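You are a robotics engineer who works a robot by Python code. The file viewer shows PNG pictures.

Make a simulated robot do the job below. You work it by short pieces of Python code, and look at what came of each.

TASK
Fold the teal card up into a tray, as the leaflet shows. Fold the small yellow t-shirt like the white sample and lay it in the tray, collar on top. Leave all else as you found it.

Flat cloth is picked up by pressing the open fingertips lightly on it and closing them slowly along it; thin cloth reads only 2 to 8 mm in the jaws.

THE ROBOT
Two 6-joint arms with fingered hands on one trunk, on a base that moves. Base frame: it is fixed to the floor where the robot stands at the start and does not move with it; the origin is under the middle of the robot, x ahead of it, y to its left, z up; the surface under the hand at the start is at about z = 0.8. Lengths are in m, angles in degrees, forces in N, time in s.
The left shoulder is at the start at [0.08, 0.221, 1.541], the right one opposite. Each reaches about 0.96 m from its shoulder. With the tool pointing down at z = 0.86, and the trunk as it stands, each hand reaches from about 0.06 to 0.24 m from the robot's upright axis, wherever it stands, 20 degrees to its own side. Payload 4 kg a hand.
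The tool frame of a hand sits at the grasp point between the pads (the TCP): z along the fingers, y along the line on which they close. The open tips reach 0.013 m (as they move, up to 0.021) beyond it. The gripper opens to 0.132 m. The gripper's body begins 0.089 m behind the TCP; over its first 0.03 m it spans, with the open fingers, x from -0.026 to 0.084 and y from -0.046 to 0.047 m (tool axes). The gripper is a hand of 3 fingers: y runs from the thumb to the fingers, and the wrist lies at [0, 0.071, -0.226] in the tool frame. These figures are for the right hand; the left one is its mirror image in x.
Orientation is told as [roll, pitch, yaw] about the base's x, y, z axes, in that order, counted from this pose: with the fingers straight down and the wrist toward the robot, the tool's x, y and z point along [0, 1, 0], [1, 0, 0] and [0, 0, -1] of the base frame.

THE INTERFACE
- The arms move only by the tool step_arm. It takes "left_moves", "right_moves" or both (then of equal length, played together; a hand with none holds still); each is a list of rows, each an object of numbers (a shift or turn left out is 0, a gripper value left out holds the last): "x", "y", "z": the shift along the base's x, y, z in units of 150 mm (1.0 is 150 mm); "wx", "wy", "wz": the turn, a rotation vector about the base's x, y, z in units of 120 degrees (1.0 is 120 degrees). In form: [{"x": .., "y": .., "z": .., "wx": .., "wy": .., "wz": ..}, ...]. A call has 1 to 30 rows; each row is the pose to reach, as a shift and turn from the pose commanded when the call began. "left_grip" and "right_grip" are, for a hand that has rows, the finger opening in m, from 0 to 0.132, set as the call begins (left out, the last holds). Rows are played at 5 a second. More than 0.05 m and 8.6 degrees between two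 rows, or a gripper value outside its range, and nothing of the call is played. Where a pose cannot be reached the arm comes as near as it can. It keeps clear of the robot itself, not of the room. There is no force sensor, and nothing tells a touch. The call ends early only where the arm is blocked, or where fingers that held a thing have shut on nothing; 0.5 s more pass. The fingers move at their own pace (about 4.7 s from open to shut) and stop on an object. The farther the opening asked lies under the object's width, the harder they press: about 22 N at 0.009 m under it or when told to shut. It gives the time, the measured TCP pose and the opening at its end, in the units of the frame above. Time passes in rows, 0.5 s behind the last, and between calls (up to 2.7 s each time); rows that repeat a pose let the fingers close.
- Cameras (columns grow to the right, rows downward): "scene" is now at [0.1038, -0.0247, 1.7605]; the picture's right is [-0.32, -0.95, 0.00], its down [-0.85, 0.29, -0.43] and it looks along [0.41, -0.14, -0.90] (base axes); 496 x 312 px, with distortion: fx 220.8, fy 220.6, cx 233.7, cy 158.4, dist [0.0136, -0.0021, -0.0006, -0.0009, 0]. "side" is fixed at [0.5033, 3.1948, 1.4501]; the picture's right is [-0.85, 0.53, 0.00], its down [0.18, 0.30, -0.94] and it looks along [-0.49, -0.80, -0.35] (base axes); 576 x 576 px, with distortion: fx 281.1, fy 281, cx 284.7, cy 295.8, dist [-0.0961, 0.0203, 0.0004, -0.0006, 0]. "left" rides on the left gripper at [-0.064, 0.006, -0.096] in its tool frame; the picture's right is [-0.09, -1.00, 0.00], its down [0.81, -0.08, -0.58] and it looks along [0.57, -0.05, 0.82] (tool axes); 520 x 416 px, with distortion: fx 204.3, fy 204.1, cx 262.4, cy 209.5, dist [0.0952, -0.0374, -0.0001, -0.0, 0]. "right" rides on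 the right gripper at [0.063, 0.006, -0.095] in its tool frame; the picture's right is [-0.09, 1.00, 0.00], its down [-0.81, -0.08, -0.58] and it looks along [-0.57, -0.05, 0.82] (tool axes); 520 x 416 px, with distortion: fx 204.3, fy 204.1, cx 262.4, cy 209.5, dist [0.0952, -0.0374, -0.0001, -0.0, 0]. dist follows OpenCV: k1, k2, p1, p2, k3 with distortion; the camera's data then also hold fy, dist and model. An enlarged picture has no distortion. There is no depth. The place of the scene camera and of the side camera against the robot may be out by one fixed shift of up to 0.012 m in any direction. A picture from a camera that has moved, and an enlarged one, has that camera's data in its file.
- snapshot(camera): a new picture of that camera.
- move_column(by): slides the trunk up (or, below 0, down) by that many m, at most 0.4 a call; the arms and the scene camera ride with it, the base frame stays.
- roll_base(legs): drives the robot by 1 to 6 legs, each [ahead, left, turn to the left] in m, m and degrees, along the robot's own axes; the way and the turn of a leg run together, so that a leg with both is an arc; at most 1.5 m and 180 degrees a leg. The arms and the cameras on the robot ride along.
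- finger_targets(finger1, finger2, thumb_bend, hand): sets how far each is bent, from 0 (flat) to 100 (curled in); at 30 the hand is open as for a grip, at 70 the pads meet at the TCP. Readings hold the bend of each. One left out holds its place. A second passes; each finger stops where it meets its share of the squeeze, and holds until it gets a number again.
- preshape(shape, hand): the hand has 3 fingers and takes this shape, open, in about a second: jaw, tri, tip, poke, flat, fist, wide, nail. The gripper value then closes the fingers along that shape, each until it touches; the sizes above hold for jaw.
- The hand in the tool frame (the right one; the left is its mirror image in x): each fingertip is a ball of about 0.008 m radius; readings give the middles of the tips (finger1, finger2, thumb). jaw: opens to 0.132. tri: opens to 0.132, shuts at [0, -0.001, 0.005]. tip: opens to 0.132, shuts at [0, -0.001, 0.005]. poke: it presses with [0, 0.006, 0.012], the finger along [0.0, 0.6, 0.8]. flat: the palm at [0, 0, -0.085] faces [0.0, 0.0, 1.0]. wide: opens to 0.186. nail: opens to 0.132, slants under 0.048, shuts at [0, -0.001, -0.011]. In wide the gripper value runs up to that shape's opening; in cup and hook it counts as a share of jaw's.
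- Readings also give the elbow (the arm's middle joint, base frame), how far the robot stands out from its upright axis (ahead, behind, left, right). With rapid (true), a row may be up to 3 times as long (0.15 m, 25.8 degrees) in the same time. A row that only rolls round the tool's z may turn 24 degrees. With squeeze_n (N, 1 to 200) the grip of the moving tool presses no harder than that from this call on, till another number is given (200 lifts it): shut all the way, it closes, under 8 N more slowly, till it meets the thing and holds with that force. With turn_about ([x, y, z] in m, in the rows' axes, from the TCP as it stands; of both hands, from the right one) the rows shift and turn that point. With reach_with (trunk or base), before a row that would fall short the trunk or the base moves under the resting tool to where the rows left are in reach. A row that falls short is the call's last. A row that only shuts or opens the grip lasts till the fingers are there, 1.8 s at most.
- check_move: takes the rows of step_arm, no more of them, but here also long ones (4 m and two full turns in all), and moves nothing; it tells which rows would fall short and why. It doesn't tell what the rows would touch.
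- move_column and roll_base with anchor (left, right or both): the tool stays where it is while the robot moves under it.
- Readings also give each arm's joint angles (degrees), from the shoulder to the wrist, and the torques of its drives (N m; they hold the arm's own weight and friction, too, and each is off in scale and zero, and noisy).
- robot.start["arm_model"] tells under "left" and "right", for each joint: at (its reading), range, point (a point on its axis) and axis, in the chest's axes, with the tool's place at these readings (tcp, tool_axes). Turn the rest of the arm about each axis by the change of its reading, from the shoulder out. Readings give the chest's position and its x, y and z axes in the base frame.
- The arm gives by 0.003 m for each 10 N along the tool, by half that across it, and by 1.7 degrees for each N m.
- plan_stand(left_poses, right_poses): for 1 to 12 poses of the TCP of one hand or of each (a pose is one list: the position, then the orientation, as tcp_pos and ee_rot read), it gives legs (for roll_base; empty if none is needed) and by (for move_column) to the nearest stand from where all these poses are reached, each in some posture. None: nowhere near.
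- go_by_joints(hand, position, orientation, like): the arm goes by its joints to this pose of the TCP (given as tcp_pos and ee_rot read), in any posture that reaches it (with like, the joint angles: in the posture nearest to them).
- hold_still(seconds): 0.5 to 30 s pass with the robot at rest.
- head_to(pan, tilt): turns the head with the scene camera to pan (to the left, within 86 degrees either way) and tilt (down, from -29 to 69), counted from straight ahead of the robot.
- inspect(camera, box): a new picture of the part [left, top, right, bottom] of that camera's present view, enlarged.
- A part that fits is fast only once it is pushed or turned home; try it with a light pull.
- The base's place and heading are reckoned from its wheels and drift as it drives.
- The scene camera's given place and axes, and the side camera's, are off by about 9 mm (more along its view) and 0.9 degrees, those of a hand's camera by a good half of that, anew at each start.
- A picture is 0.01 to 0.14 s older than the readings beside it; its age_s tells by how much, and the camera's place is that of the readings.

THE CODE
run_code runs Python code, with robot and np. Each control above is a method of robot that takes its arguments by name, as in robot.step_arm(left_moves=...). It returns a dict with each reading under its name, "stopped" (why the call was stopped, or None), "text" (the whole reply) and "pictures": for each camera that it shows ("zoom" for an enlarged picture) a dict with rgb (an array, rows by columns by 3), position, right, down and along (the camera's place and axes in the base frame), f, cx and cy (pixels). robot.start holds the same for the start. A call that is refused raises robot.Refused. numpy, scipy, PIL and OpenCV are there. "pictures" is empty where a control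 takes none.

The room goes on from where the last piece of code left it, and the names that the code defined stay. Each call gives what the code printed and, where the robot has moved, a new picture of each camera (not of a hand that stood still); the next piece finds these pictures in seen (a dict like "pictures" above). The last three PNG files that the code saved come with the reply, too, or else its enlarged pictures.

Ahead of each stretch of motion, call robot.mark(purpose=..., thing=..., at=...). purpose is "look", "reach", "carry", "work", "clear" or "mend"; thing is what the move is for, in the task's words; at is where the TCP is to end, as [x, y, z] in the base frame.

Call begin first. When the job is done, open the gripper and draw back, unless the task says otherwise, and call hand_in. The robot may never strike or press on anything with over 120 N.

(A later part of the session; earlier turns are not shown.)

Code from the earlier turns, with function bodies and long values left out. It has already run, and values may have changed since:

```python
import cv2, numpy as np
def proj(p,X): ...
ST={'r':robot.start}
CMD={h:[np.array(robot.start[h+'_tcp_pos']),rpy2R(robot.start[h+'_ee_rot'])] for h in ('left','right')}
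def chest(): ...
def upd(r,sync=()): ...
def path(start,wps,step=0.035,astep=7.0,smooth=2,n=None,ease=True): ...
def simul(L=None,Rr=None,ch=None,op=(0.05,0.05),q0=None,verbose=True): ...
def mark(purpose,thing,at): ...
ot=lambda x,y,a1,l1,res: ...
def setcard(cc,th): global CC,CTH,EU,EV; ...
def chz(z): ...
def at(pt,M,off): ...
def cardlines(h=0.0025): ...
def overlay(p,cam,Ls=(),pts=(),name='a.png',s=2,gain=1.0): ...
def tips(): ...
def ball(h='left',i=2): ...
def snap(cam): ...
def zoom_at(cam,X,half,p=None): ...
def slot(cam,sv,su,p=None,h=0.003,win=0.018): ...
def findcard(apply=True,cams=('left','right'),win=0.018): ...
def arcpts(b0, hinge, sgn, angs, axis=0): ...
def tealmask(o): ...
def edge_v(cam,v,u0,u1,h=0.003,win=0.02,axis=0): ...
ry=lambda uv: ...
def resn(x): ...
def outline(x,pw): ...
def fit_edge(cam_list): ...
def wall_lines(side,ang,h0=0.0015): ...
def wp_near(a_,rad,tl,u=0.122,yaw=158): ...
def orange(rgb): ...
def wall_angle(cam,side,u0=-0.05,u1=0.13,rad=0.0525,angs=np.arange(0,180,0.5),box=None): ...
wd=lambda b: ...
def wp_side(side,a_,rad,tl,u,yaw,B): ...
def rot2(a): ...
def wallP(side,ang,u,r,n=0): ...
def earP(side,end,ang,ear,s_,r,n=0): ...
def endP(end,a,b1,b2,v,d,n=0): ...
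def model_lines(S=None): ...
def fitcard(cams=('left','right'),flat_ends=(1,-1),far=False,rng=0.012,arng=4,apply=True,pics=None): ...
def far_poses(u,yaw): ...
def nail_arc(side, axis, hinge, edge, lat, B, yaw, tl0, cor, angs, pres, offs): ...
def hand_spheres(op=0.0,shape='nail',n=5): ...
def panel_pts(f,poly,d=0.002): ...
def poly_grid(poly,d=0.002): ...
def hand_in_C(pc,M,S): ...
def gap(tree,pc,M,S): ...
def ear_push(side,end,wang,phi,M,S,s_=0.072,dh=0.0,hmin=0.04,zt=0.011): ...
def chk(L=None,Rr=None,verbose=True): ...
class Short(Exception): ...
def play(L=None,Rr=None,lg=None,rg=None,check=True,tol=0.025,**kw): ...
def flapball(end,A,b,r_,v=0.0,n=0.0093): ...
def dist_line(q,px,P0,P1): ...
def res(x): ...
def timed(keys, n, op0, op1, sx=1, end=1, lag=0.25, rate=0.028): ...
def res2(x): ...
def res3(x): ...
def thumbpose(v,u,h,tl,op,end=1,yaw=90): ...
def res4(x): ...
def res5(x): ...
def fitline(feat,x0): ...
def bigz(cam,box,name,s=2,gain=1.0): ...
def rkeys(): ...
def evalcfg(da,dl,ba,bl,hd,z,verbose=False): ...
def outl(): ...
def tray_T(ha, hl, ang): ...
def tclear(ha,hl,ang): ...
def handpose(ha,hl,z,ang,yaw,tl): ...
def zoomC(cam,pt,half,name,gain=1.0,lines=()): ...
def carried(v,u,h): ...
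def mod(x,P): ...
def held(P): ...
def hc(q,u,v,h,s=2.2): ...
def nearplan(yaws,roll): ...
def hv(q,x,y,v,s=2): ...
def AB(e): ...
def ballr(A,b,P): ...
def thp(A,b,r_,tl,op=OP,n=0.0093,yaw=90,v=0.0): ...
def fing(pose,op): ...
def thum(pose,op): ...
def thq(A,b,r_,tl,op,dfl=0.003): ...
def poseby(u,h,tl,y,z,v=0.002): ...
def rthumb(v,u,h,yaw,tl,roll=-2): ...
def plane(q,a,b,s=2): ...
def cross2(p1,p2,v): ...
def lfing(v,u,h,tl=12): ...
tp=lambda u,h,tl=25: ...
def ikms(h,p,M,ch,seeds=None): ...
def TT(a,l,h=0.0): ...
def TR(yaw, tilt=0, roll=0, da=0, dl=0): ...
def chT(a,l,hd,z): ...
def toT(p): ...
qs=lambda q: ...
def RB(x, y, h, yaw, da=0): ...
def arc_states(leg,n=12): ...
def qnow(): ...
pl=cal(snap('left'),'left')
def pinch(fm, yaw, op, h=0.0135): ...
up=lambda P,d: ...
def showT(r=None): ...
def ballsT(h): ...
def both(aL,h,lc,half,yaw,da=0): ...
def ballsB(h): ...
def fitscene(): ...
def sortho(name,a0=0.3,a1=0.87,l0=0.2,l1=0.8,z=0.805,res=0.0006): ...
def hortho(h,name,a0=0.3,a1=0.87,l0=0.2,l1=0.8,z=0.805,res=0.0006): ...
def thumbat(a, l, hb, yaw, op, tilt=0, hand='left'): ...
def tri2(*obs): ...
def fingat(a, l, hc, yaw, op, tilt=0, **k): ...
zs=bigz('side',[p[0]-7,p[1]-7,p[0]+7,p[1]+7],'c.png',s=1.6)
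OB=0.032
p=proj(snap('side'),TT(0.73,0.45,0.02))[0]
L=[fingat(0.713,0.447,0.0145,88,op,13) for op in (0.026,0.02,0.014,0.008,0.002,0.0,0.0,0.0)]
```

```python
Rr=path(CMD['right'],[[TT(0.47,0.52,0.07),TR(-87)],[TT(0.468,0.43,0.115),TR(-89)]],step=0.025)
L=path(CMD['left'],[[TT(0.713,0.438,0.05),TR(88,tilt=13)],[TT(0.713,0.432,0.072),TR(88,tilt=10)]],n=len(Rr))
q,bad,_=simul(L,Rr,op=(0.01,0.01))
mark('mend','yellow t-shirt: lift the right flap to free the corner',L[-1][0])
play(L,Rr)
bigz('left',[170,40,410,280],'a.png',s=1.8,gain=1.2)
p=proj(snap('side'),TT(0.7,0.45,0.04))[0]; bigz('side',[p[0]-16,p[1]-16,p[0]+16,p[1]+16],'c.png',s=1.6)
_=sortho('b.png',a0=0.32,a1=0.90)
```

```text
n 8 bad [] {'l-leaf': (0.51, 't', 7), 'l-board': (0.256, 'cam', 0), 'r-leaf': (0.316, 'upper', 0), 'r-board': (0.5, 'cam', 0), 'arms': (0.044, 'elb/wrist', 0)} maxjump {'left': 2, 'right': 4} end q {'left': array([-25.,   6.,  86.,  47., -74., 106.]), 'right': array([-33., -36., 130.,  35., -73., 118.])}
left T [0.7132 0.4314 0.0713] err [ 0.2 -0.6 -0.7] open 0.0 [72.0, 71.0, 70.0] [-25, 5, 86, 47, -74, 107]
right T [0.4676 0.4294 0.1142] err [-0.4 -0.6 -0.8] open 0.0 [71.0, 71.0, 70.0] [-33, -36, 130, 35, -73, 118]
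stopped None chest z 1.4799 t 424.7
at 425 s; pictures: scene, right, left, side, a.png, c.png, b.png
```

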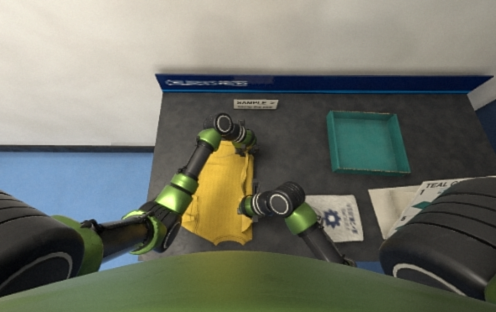

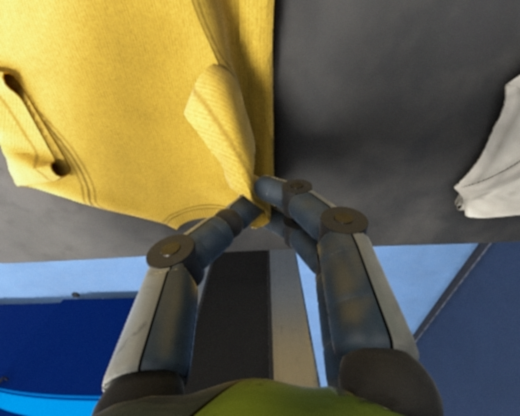

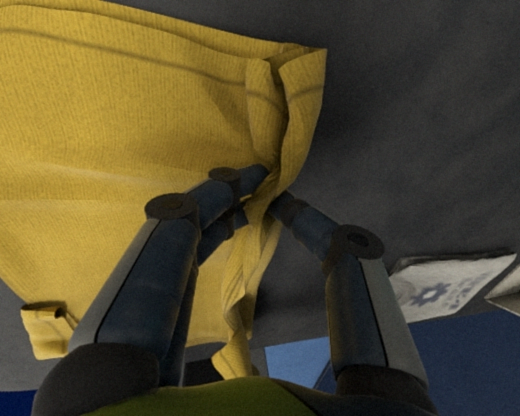

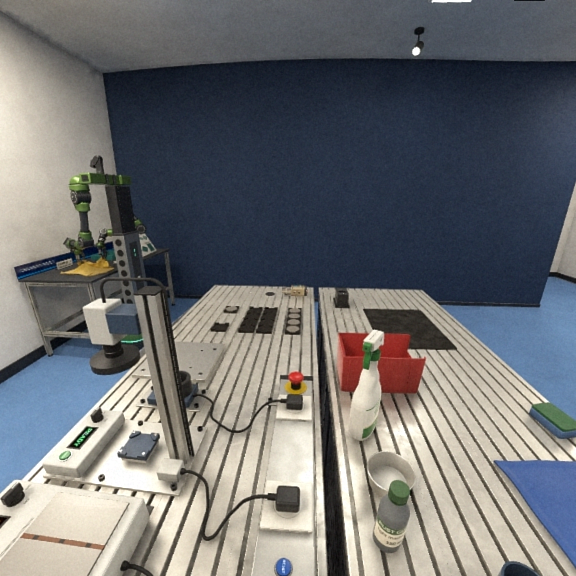

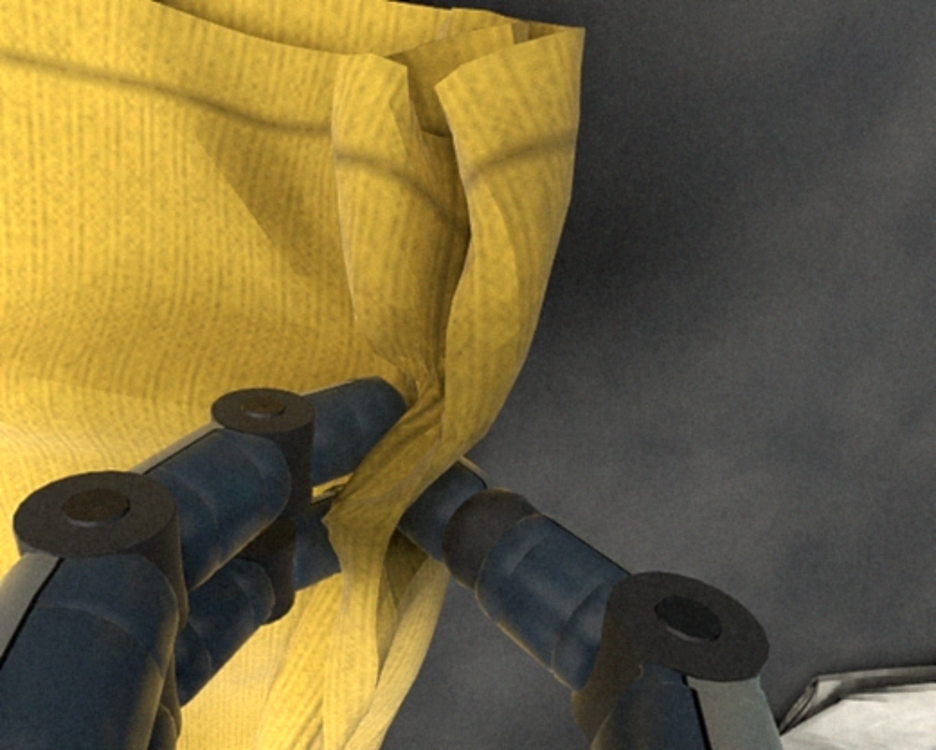

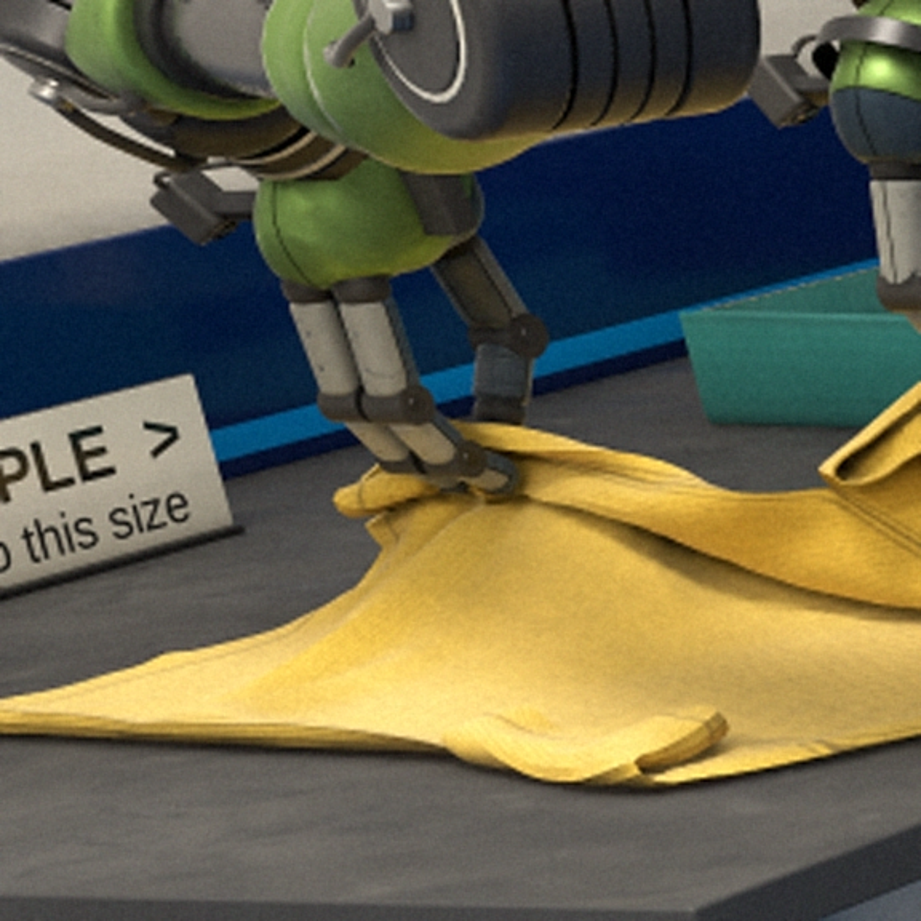

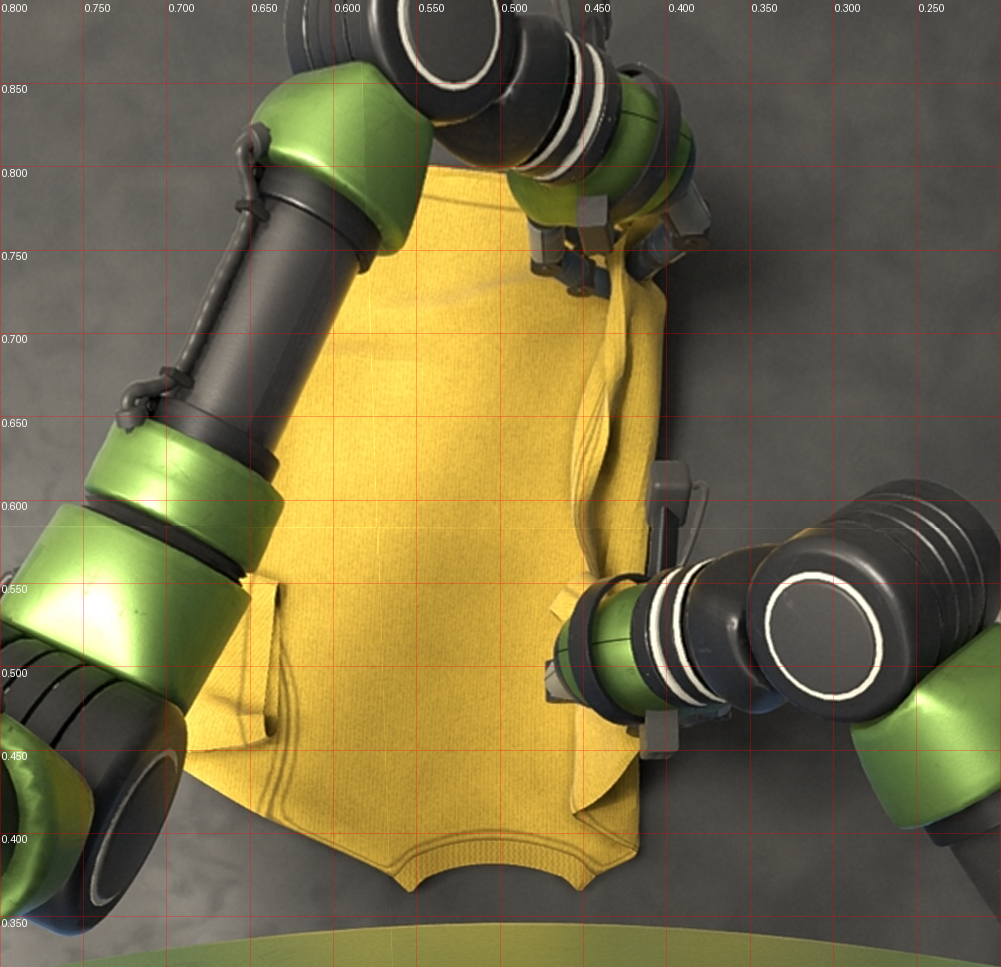

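```python
seedsG=[[-30,20,0,60,45,-60,110],[-30,20,0,60,-30,-40,-120],[-30,20,0,60,10,-30,170],[-30,20,0,60,-10,-30,-170],[-30,30,0,40,20,-95,30],[-30,20,0,60,-130,50,-70],[-30,20,0,60,160,30,0],[-30,20,0,60,-160,30,0]]
def scan(h,p,ch,yaws,**k):
    for y in yaws:
        s=ikms(h,TT(*p),TR(y,**k),ch,seedsG); print('   ',y,[qs(x) for x in s])
ch=chest()
print('left pick'); scan('left',(0.765,0.36,0.014),ch,(150,165,180,195,0,15,30))
print('left end'); scan('left',(0.765,0.485,0.03),ch,(165,180,195,0,15),dl=45)
print('right pick'); scan('right',(0.765,0.36,0.014),ch,(-165,180,165,0))
print('right end'); scan('right',(0.765,0.485,0.03),ch,(-165,180,165,0),dl=45)
```

```text
left pick
    150 [[-41, 19, 61, -11, -41, -163]]
    165 [[-43, 20, 59, -25, -46, -139], [-43, 20, 59, 155, 46, 41]]
    180 [[-45, 22, 56, -35, -53, -120], [-45, 22, 56, 145, 53, 60]]
    195 [[-46, 25, 51, -40, -61, -104], [-46, 25, 51, 140, 61, 77]]
    0 []
    15 []
    30 []
left end
    165 [[-9, 1, 73, 69, -36, 147], [-9, 1, 73, -111, 36, -33]]
    180 [[-11, 0, 76, -131, 33, -3]]
    195 [[-13, 0, 79, 28, -35, -152], [-13, 0, 79, -152, 35, 28]]
    0 [[-8, 27, 38, 41, -107, -12]]
    15 [[-7, 29, 33, 49, -106, -1]]
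right pick
    -165 []
    180 [[-13, -2, 87, -12, -47, -161]]
    165 [[-16, 0, 86, -25, -52, -139], [-16, 0, 86, 155, 52, 41]]
    0 []
right end
    -165 [[-45, 26, 42, -52, -68, -146], [-45, 26, 43, 128, 68, 34]]
    180 [[-46, 31, 32, -61, -73, -126], [-46, 31, 32, 119, 73, 54]]
    165 []
    0 []
at 425 s; pictures: none, as the robot has not moved
```

```python
Rr=path(CMD['right'],[[TT(0.466,0.36,0.11),TR(-90)],[TT(0.464,0.305,0.05),TR(-90)]],step=0.025)
L=path(CMD['left'],[[TT(0.713,0.42,0.055),TR(90,tilt=3)],[TT(0.713,0.405,0.028),TR(92,tilt=-3)]],n=len(Rr))
q,bad,_=simul(L,Rr,op=(0.01,0.01))
mark('mend','yellow t-shirt: open the right side again',L[-1][0])
play(L,Rr)
pl=CMD['left']
L=[[pl[0]+np.array([0,0,dz]),pl[1]] for dz in (0,0,0.002,0.004,0.007,0.01,0.015,0.02,0.026,0.032,0.038)]
play(L,lg=0.075)
bigz('left',[130,20,430,280],'a.png',s=1.8,gain=1.2)
p=proj(snap('side'),TT(0.7,0.45,0.04))[0]; bigz('side',[p[0]-16,p[1]-16,p[0]+16,p[1]+16],'c.png',s=1.6)
_=sortho('b.png',a0=0.32,a1=0.90)
```

```text
n 8 bad [] {'l-leaf': (0.473, 'wrist', 7), 'l-board': (0.257, 'cam', 6), 'r-leaf': (0.276, 'wrist', 7), 'r-board': (0.507, 'cam', 6), 'arms': (0.112, 'wrist/cam', 0)} maxjump {'left': 2, 'right': 9} end q {'left': array([-34.,  11.,  74.,  32., -66., 118.]), 'right': array([ 18., -38., 120.,  38., -95.,  71.])}
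check: ["right hand would fall short: row 7, 8 (row 7: the arm would meet the robot's body; short by 0.013 m and 0.0 degrees; the last pose is in reach with the trunk moved by -0.7 m; with reach_with the robot looks for a place from which the rows are in reach)"]
Traceback (most recent call last):
  File "code281", line 6, in <module>
    play(L,Rr)
    ~~~~^^^^^^
  File "code86", line 14, in play
    chk(L,Rr); raise Short('not played')
               ^^^^^^^^^^^^^^^^^^^^^^^^^
Short: not played
at 425 s; pictures: scene, side
```

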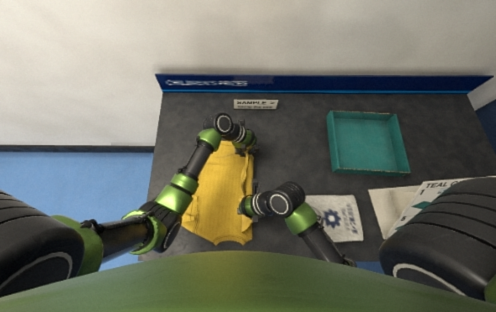

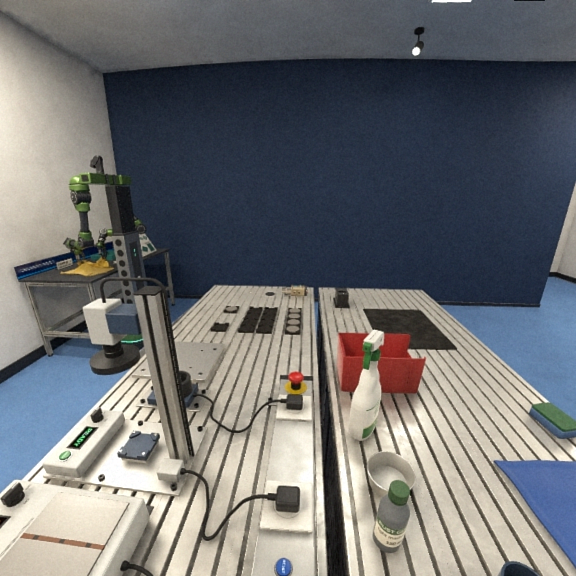

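```python
Rr=path(CMD['right'],[[TT(0.468,0.37,0.11),TR(-92)],[TT(0.468,0.32,0.05),TR(-102)]],step=0.025)
L=path(CMD['left'],[[TT(0.713,0.42,0.055),TR(90,tilt=3)],[TT(0.713,0.405,0.028),TR(92,tilt=-3)]],n=len(Rr))
q,bad,_=simul(L,Rr,op=(0.01,0.01))
play(L,Rr)
pl=CMD['left']
L=[[pl[0]+np.array([0,0,dz]),pl[1]] for dz in (0,0,0.002,0.004,0.007,0.01,0.015,0.02,0.026,0.032,0.038)]
play(L,lg=0.075)
bigz('left',[130,20,430,280],'a.png',s=1.8,gain=1.2)
p=proj(snap('side'),TT(0.7,0.45,0.04))[0]; bigz('side',[p[0]-16,p[1]-16,p[0]+16,p[1]+16],'c.png',s=1.6)
_=sortho('b.png',a0=0.32,a1=0.90)
```

```text
n 7 bad [] {'l-leaf': (0.473, 'wrist', 6), 'l-board': (0.257, 'cam', 5), 'r-leaf': (0.294, 'wrist', 6), 'r-board': (0.506, 'cam', 4), 'arms': (0.112, 'wrist/cam', 0)} maxjump {'left': 3, 'right': 8} end q {'left': array([-34.,  11.,  74.,  32., -66., 118.]), 'right': array([ 12., -40., 121.,  40., -83.,  84.])}
check: ["right hand would fall short: row 7 (row 7: the arm would meet the robot's body; short by 0.006 m and 1.0 degrees; the last pose is in reach with the trunk moved by 0.05 m; with reach_with the robot looks for a place from which the rows are in reach)"]
Traceback (most recent call last):
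  File "code282", line 5, in <module>
    play(L,Rr)
    ~~~~^^^^^^
  File "code86", line 14, in play
    chk(L,Rr); raise Short('not played')
               ^^^^^^^^^^^^^^^^^^^^^^^^^
Short: not played
at 425 s; pictures: scene, side
```

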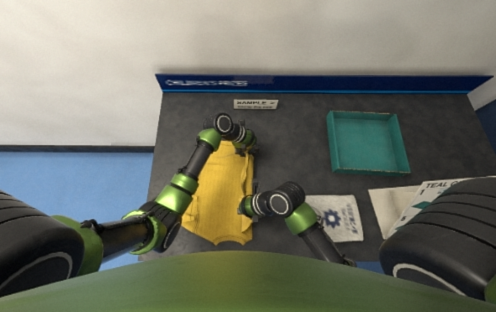

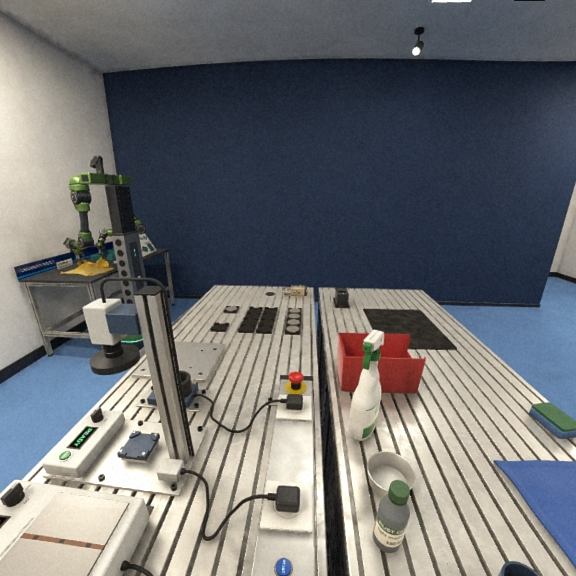

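```python
Rr=path(CMD['right'],[[TT(0.468,0.37,0.11),TR(-88,dl=4)],[TT(0.468,0.315,0.05),TR(-85,dl=12)]],step=0.025)
L=path(CMD['left'],[[TT(0.713,0.42,0.055),TR(90,tilt=3)],[TT(0.713,0.405,0.028),TR(92,tilt=-3)]],n=len(Rr))
q,bad,_=simul(L,Rr,op=(0.01,0.01))
play(L,Rr)
pl=CMD['left']
L=[[pl[0]+np.array([0,0,dz]),pl[1]] for dz in (0,0,0.002,0.004,0.007,0.01,0.015,0.02,0.026,0.032,0.038)]
play(L,lg=0.075)
bigz('left',[130,20,430,280],'a.png',s=1.8,gain=1.2)
p=proj(snap('side'),TT(0.7,0.45,0.04))[0]; bigz('side',[p[0]-16,p[1]-16,p[0]+16,p[1]+16],'c.png',s=1.6)
_=sortho('b.png',a0=0.32,a1=0.90)
```

```text
n 7 bad [] {'l-leaf': (0.473, 'wrist', 6), 'l-board': (0.257, 'cam', 5), 'r-leaf': (0.332, 'wrist', 6), 'r-board': (0.502, 'cam', 6), 'arms': (0.111, 'wrist/cam', 0)} maxjump {'left': 3, 'right': 5} end q {'left': array([-34.,  11.,  74.,  32., -66., 118.]), 'right': array([ -8., -38., 121.,  28., -84.,  90.])}
left T [0.7136 0.4042 0.0282] err [ 0.6 -0.8  0.2] open 0.0 [72.0, 71.0, 70.0] [-34, 11, 75, 32, -66, 118]
right T [0.4675 0.3143 0.0494] err [-0.5 -0.7 -0.6] open 0.0 [71.0, 71.0, 70.0] [-8, -38, 122, 28, -84, 90]
stopped None chest z 1.48 t 427.1
left T [0.7131 0.4044 0.0651] err [ 0.1 -0.6 -0.9] open 0.0752 [47.0, 47.0, 47.0] [-34, 10, 82, 31, -71, 122]
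right T [0.4675 0.3143 0.0495] err [-0.5 -0.7 -0.5] open 0.0 [71.0, 71.0, 70.0] [-8, -38, 122, 28, -84, 90]
stopped None chest z 1.4799 t 430.6
at 431 s; pictures: scene, right, left, side, a.png, c.png, b.png
```

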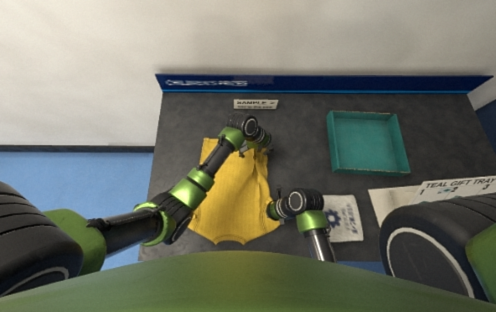

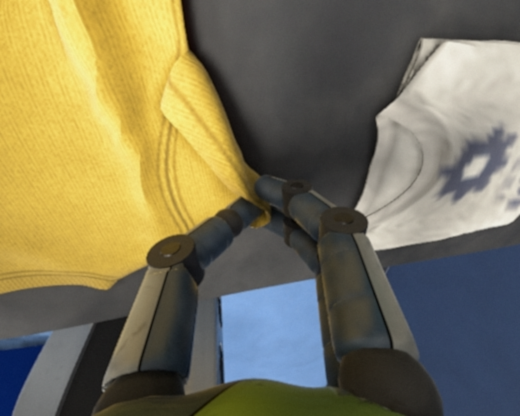

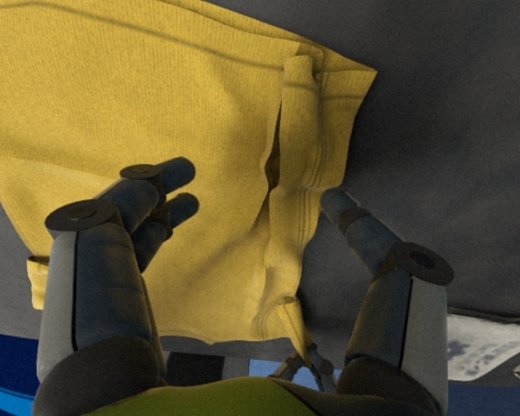

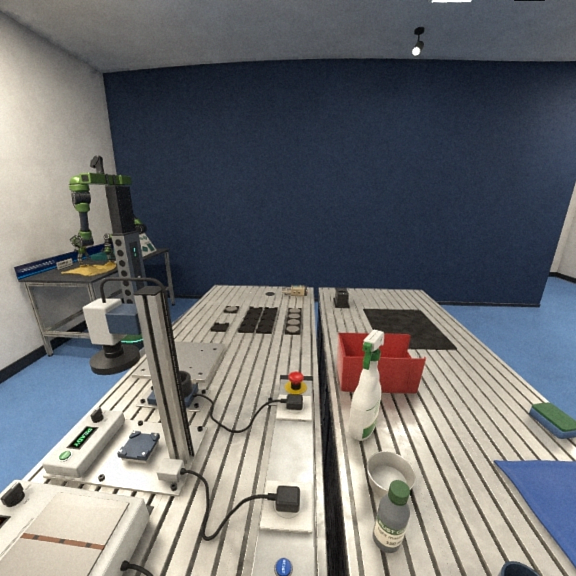

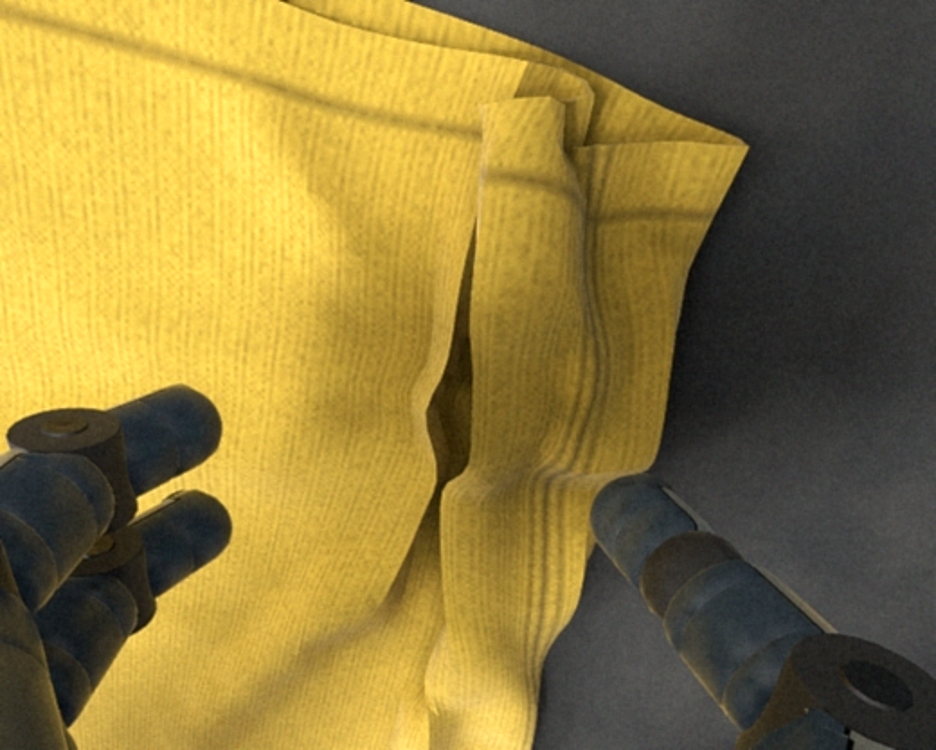

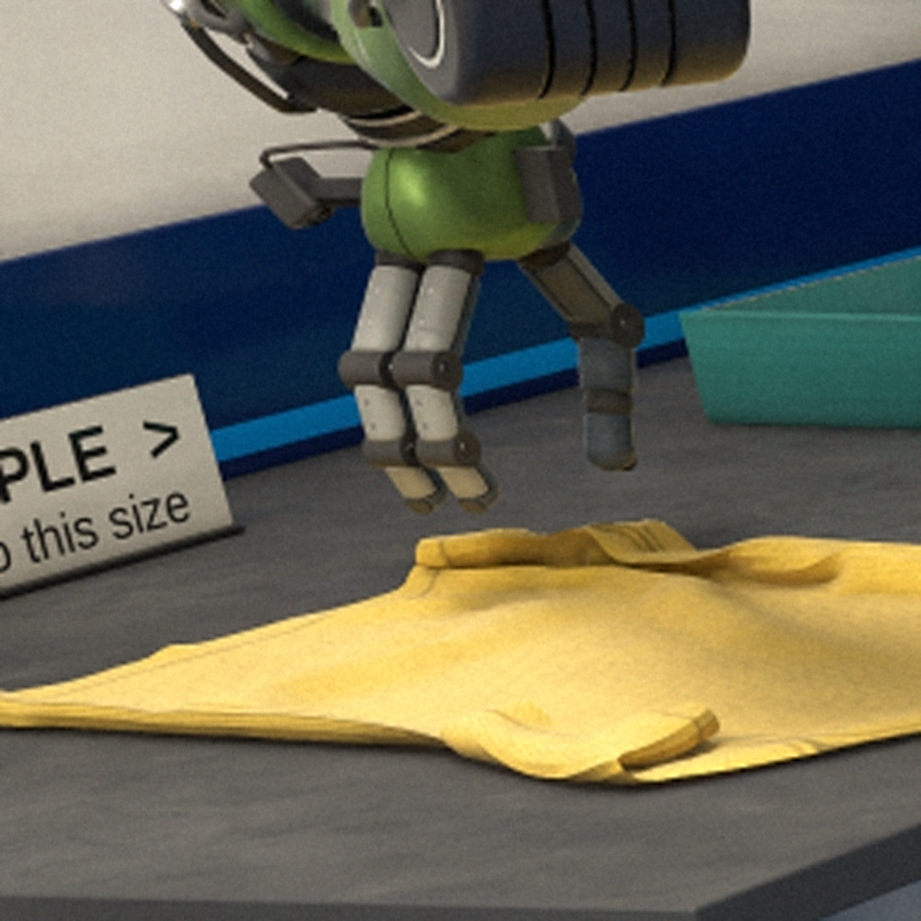

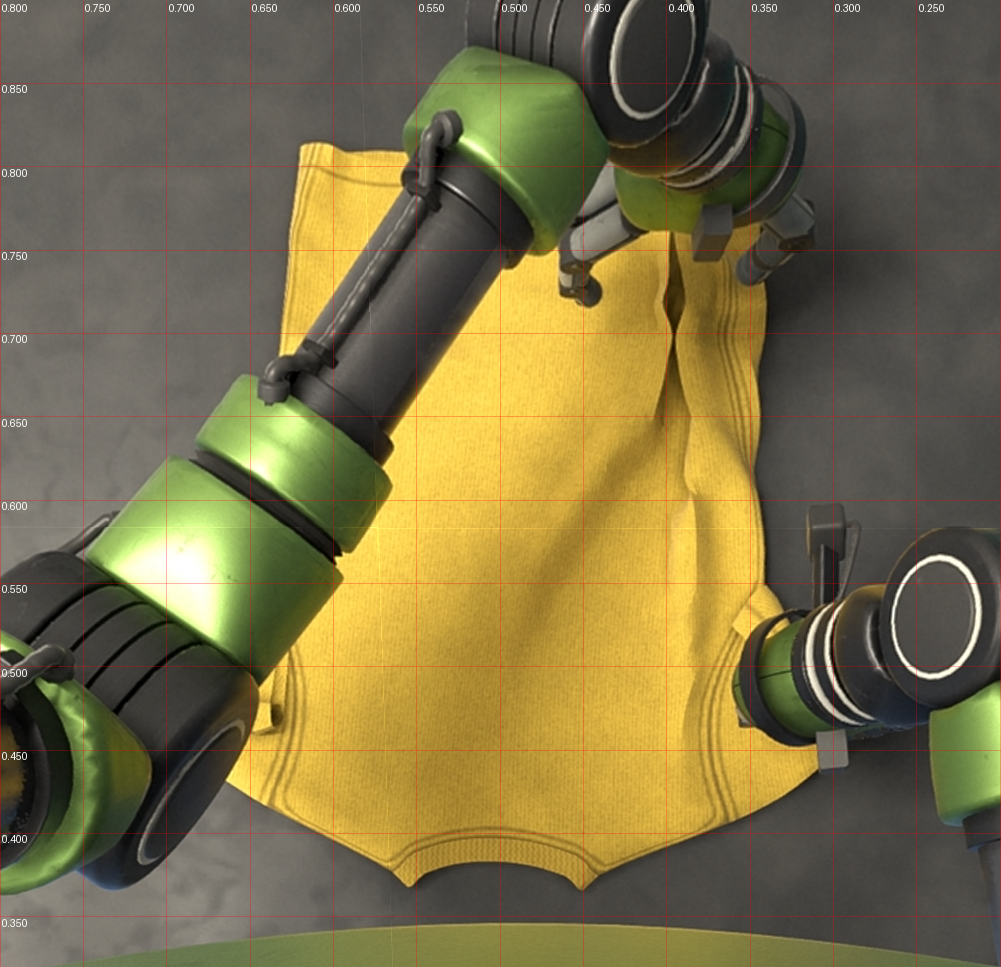

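```python
_=hortho('left','a.png',0.6,0.84,0.28,0.52,0.812,0.0003)
_=hortho('right','b.png',0.36,0.66,0.26,0.56,0.808,0.0004)
```

```text
at 431 s; pictures: a.png, b.png
```

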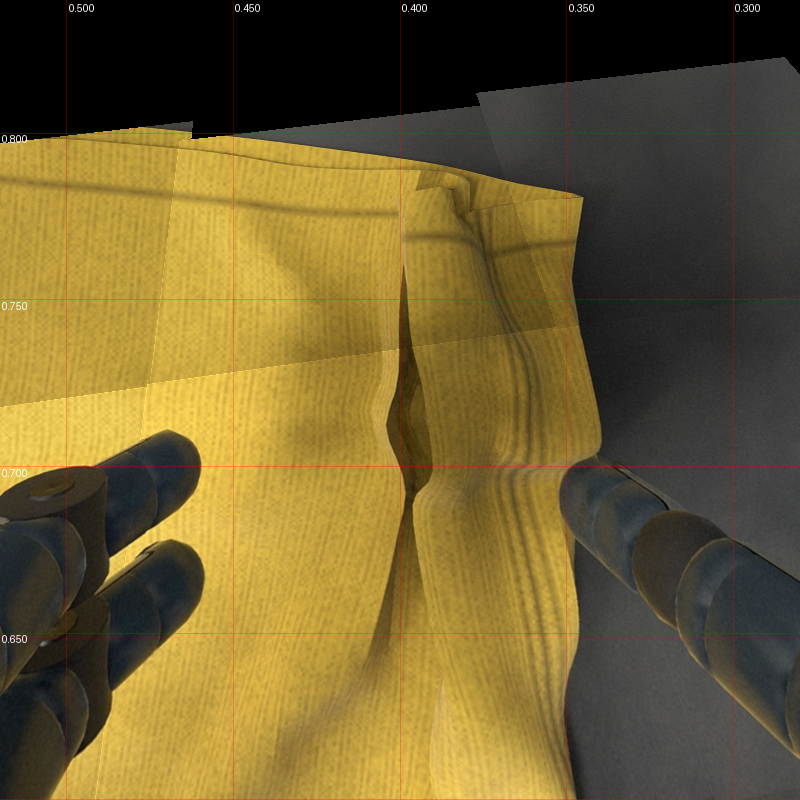

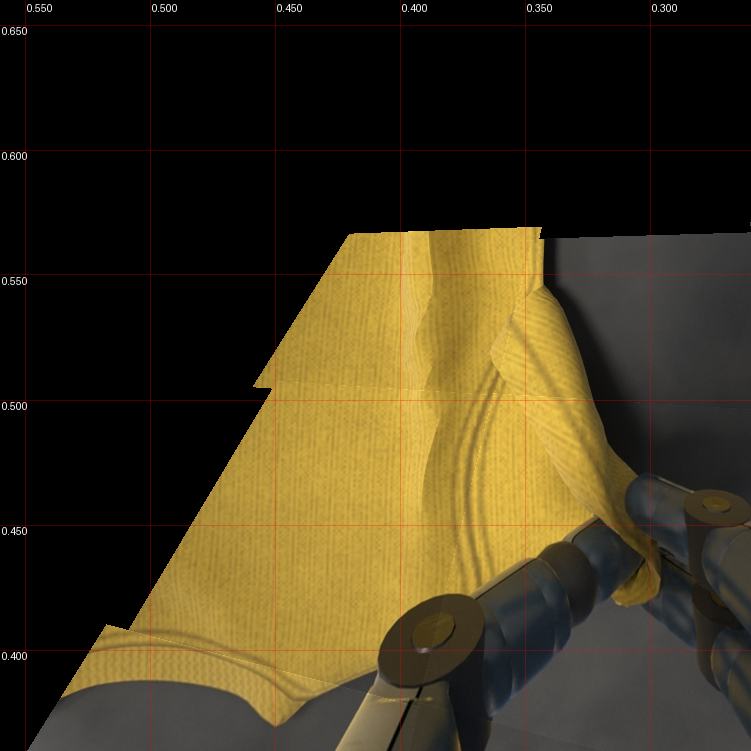

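```python
a_s=0.755; lf=0.452; yw=83
L=path(CMD['left'],[fingat(a_s+0.004,lf,0.045,yw,0.06,1.5),fingat(a_s+0.004,lf,0.016,yw,0.052,1.5)],n=6)+[fingat(a_s+0.004,lf,0.0095,yw,0.052,1.3)]*2
mark('mend','yellow t-shirt: smooth the pleat at the right side',L[-1][0])
play(L,lg=0.052); print(ballsT('left'))
L=[]
for k in range(15):
    op=min(0.128,0.052+0.0056*(k+1)); t=(op-0.052)/0.076
    L.append(fingat(a_s+0.004,lf,0.0095,yw,op,1.3-1.6*t))
play(L,lg=0.128); print(ballsT('left'))
bigz('left',[100,40,460,330],'a.png',s=1.8,gain=1.2)
_=sortho('b.png',a0=0.32,a1=0.90)
```

```text
left T [0.7552 0.4174 0.0166] err [ 0.3 -1.   1.3] open 0.0518 [55.0, 54.0, 54.0] [-28, 17, 64, 41, -69, 100]
right T [0.4672 0.3143 0.0496] err [-0.8 -0.7 -0.4] open 0.0 [71.0, 71.0, 70.0] [-8, -38, 122, 28, -84, 90]
stopped None chest z 1.4801 t 432.4
[[0.771  0.4499 0.0111]
 [0.7471 0.4528 0.0108]
 [0.7509 0.3831 0.0129]]
left T [0.7504 0.3802 0.0145] err [ 0.2 -0.3  0.4] open 0.1286 [32.0, 31.0, 31.0] [-33, 20, 59, 39, -66, 103]
right T [0.4676 0.3143 0.0495] err [-0.4 -0.7 -0.5] open 0.0 [71.0, 71.0, 70.0] [-8, -38, 122, 28, -84, 90]
stopped None chest z 1.4799 t 435.5
[[0.7709 0.4494 0.011 ]
 [0.7482 0.4529 0.0097]
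 [0.7412 0.3064 0.0095]]
at 436 s; pictures: scene, left, side, a.png, b.png
```

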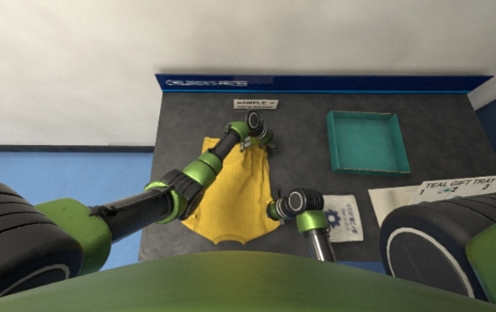

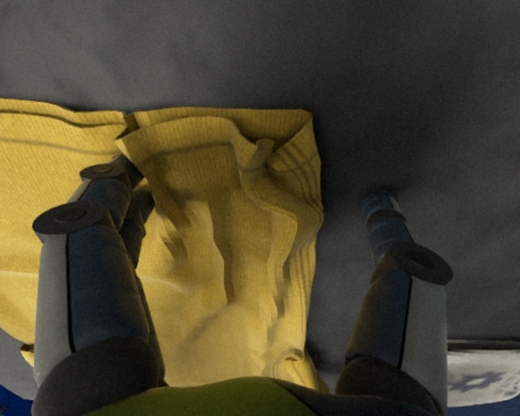

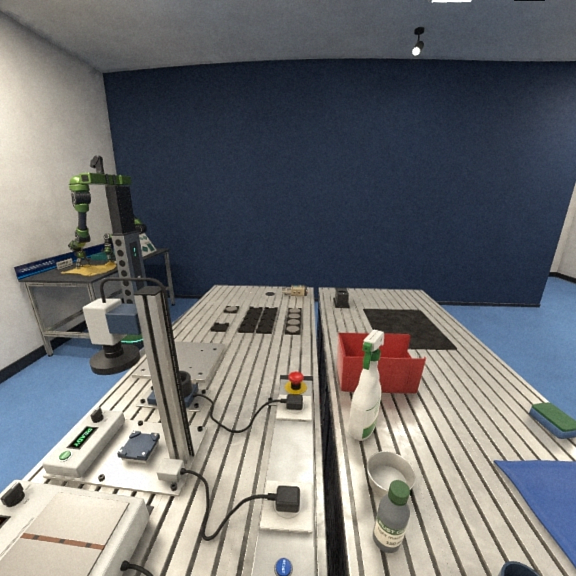

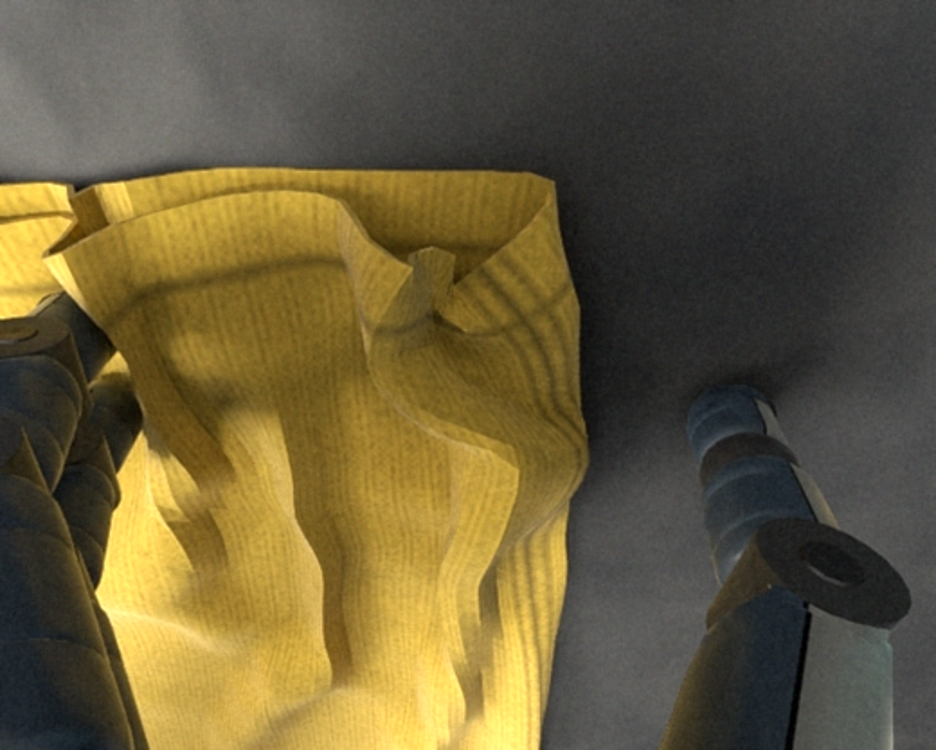

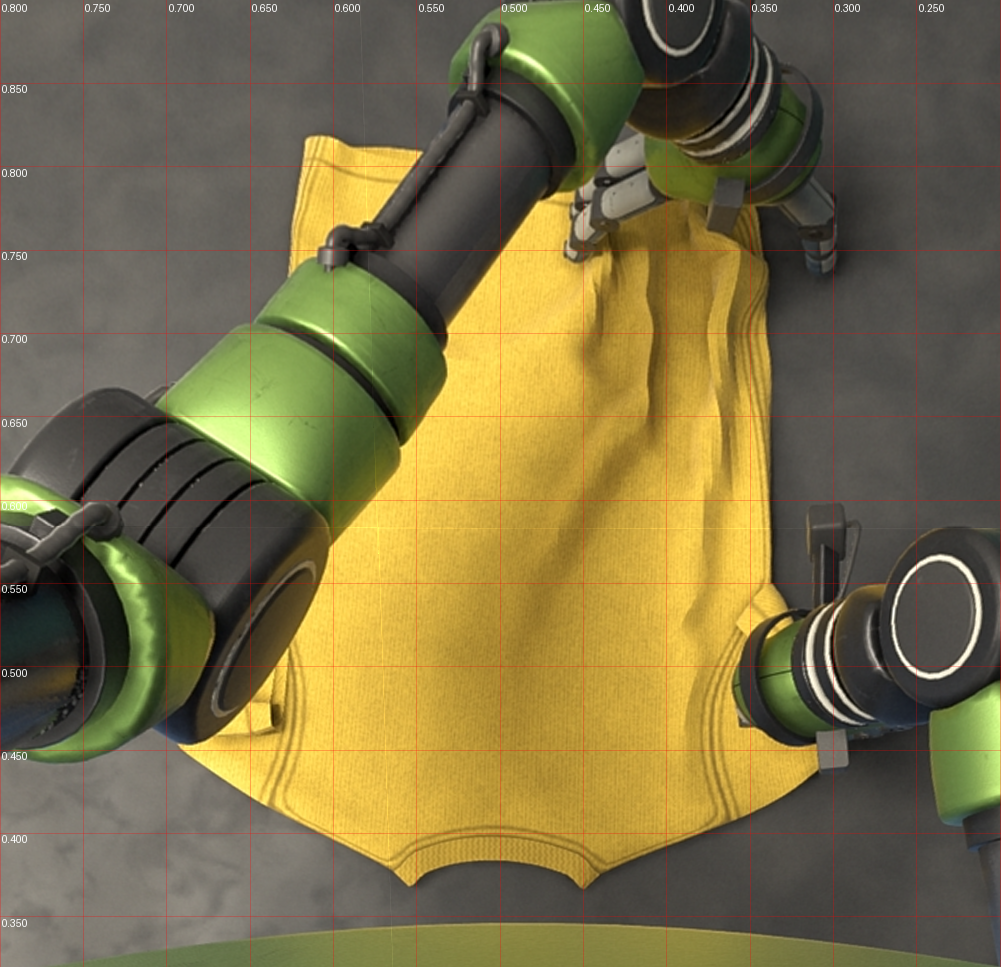

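```python
p0=CMD['left']
L=path(p0,[up(p0,0.03),[TT(0.757,0.382,0.06),TR(88,tilt=-1)]],n=5)
mark('reach','yellow t-shirt: right hem corner',TT(0.76,0.38,0.014))
play(L[:3]); play(L[3:]+[L[-1]]*2,lg=0.046)
r=upd(robot.hold_still(seconds=1.5)) if ST['r']['left_opening']>0.05 and False else None
_=hortho('left','a.png',0.6,0.86,0.28,0.68,0.808,0.0004)
p=proj(snap('side'),TT(0.7,0.48,0.02))[0]; bigz('side',[p[0]-18,p[1]-18,p[0]+18,p[1]+18],'c.png',s=1.6)
```

```text
left T [0.7517 0.3804 0.0455] err [-0.  -0.5 -0.5] open 0.1283 [31.0, 31.0, 31.0] [-32, 19, 67, 38, -70, 108]
right T [0.4676 0.3142 0.0495] err [-0.4 -0.8 -0.5] open 0.0 [71.0, 71.0, 70.0] [-8, -38, 122, 28, -84, 90]
stopped None chest z 1.4799 t 436.8
left T [0.7576 0.3811 0.0594] err [ 0.6 -0.9 -0.6] open 0.0554 [53.0, 53.0, 53.0] [-33, 19, 69, 35, -70, 114]
right T [0.4677 0.3142 0.0494] err [-0.3 -0.8 -0.6] open 0.0 [71.0, 71.0, 70.0] [-8, -38, 122, 28, -84, 90]
stopped None chest z 1.48 t 438.2
at 438 s; pictures: scene, left, side, a.png, c.png
```

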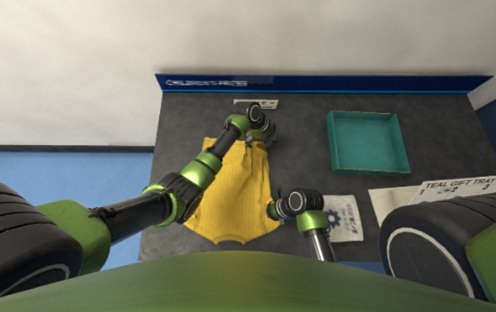

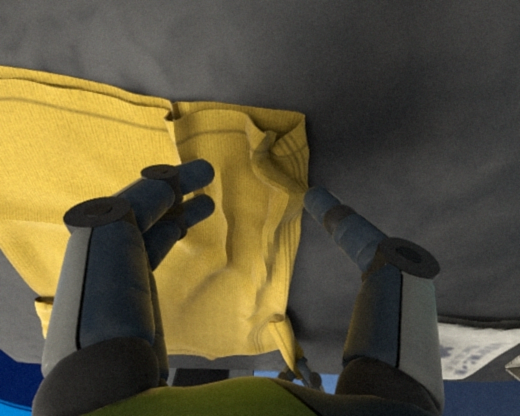

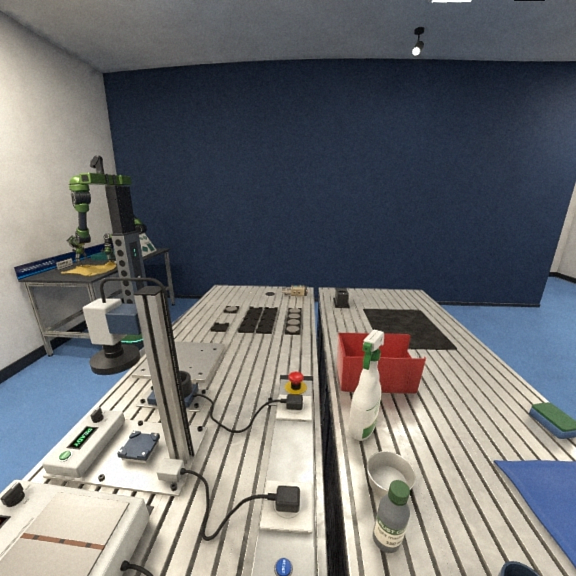

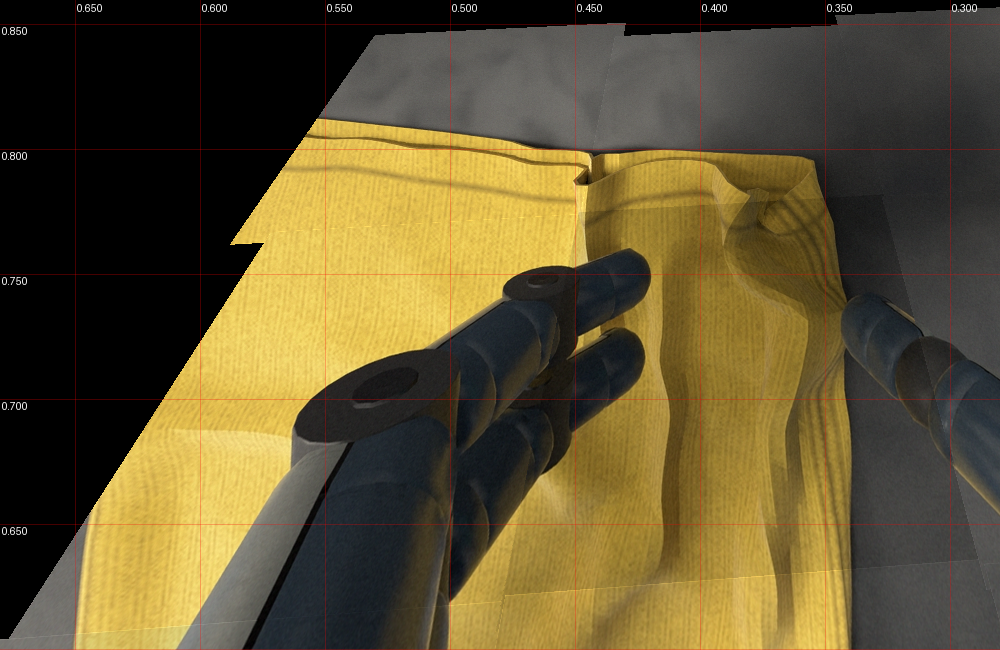

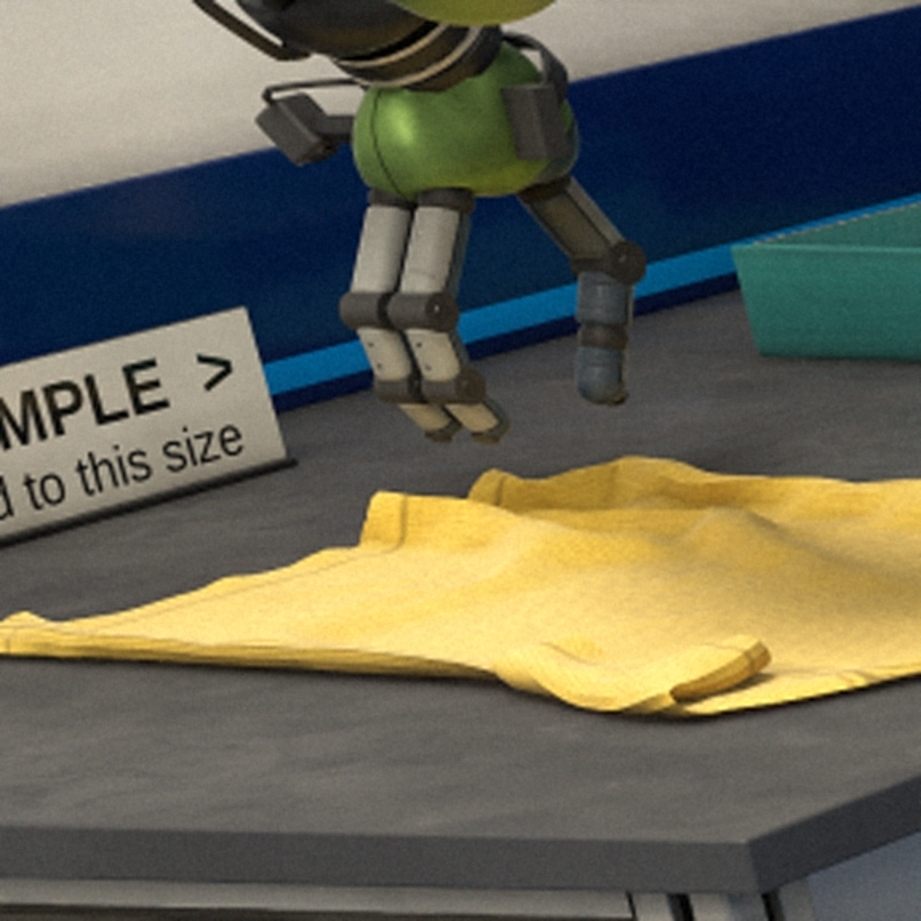

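```python
f0=fingat(0.782,0.609,0.0098,88,0.046,2.5)
L=path(CMD['left'],[[TT(0.77,0.50,0.075),TR(88)],up(f0,0.04),up(f0,0.006)],step=0.04)+[f0]
L+=[fingat(0.782-0.011*t,0.609+0.046*t,0.0098,88+4*t,0.046,2.5) for t in np.linspace(0.2,1,5)]
q,bad,_=simul(L,None,op=(0.046,0.01))
mark('mend','yellow t-shirt: pull the hem flat',L[-1][0])
play(L); print(ballsT('left'))
_=sortho('b.png',a0=0.32,a1=0.90)
p=proj(snap('side'),TT(0.7,0.48,0.02))[0]; bigz('side',[p[0]-18,p[1]-18,p[0]+18,p[1]+18],'c.png',s=1.6)
```

```text
n 13 bad [] {'l-leaf': (0.491, 'wrist', 0), 'l-board': (0.189, 'cam', 6), 'arms': (0.17, 'wrist/cam', 0)} maxjump {'left': 5} end q {'left': array([ -2.,   9.,  74.,  43., -83.,  88.]), 'right': array([ -8., -38., 122.,  28., -84.,  90.])}
left T [0.773  0.6232 0.0175] err [ 1.  -1.1  1.4] open 0.0451 [56.0, 56.0, 56.0] [-2, 8, 75, 43, -83, 88]
right T [0.4675 0.3144 0.0495] err [-0.5 -0.6 -0.5] open 0.0 [71.0, 71.0, 70.0] [-8, -38, 122, 28, -84, 90]
stopped None chest z 1.48 t 441.6
[[0.7844 0.6541 0.0107]
 [0.7599 0.6531 0.0113]
 [0.7743 0.5916 0.0149]]
at 442 s; pictures: scene, left, side, b.png, c.png
```

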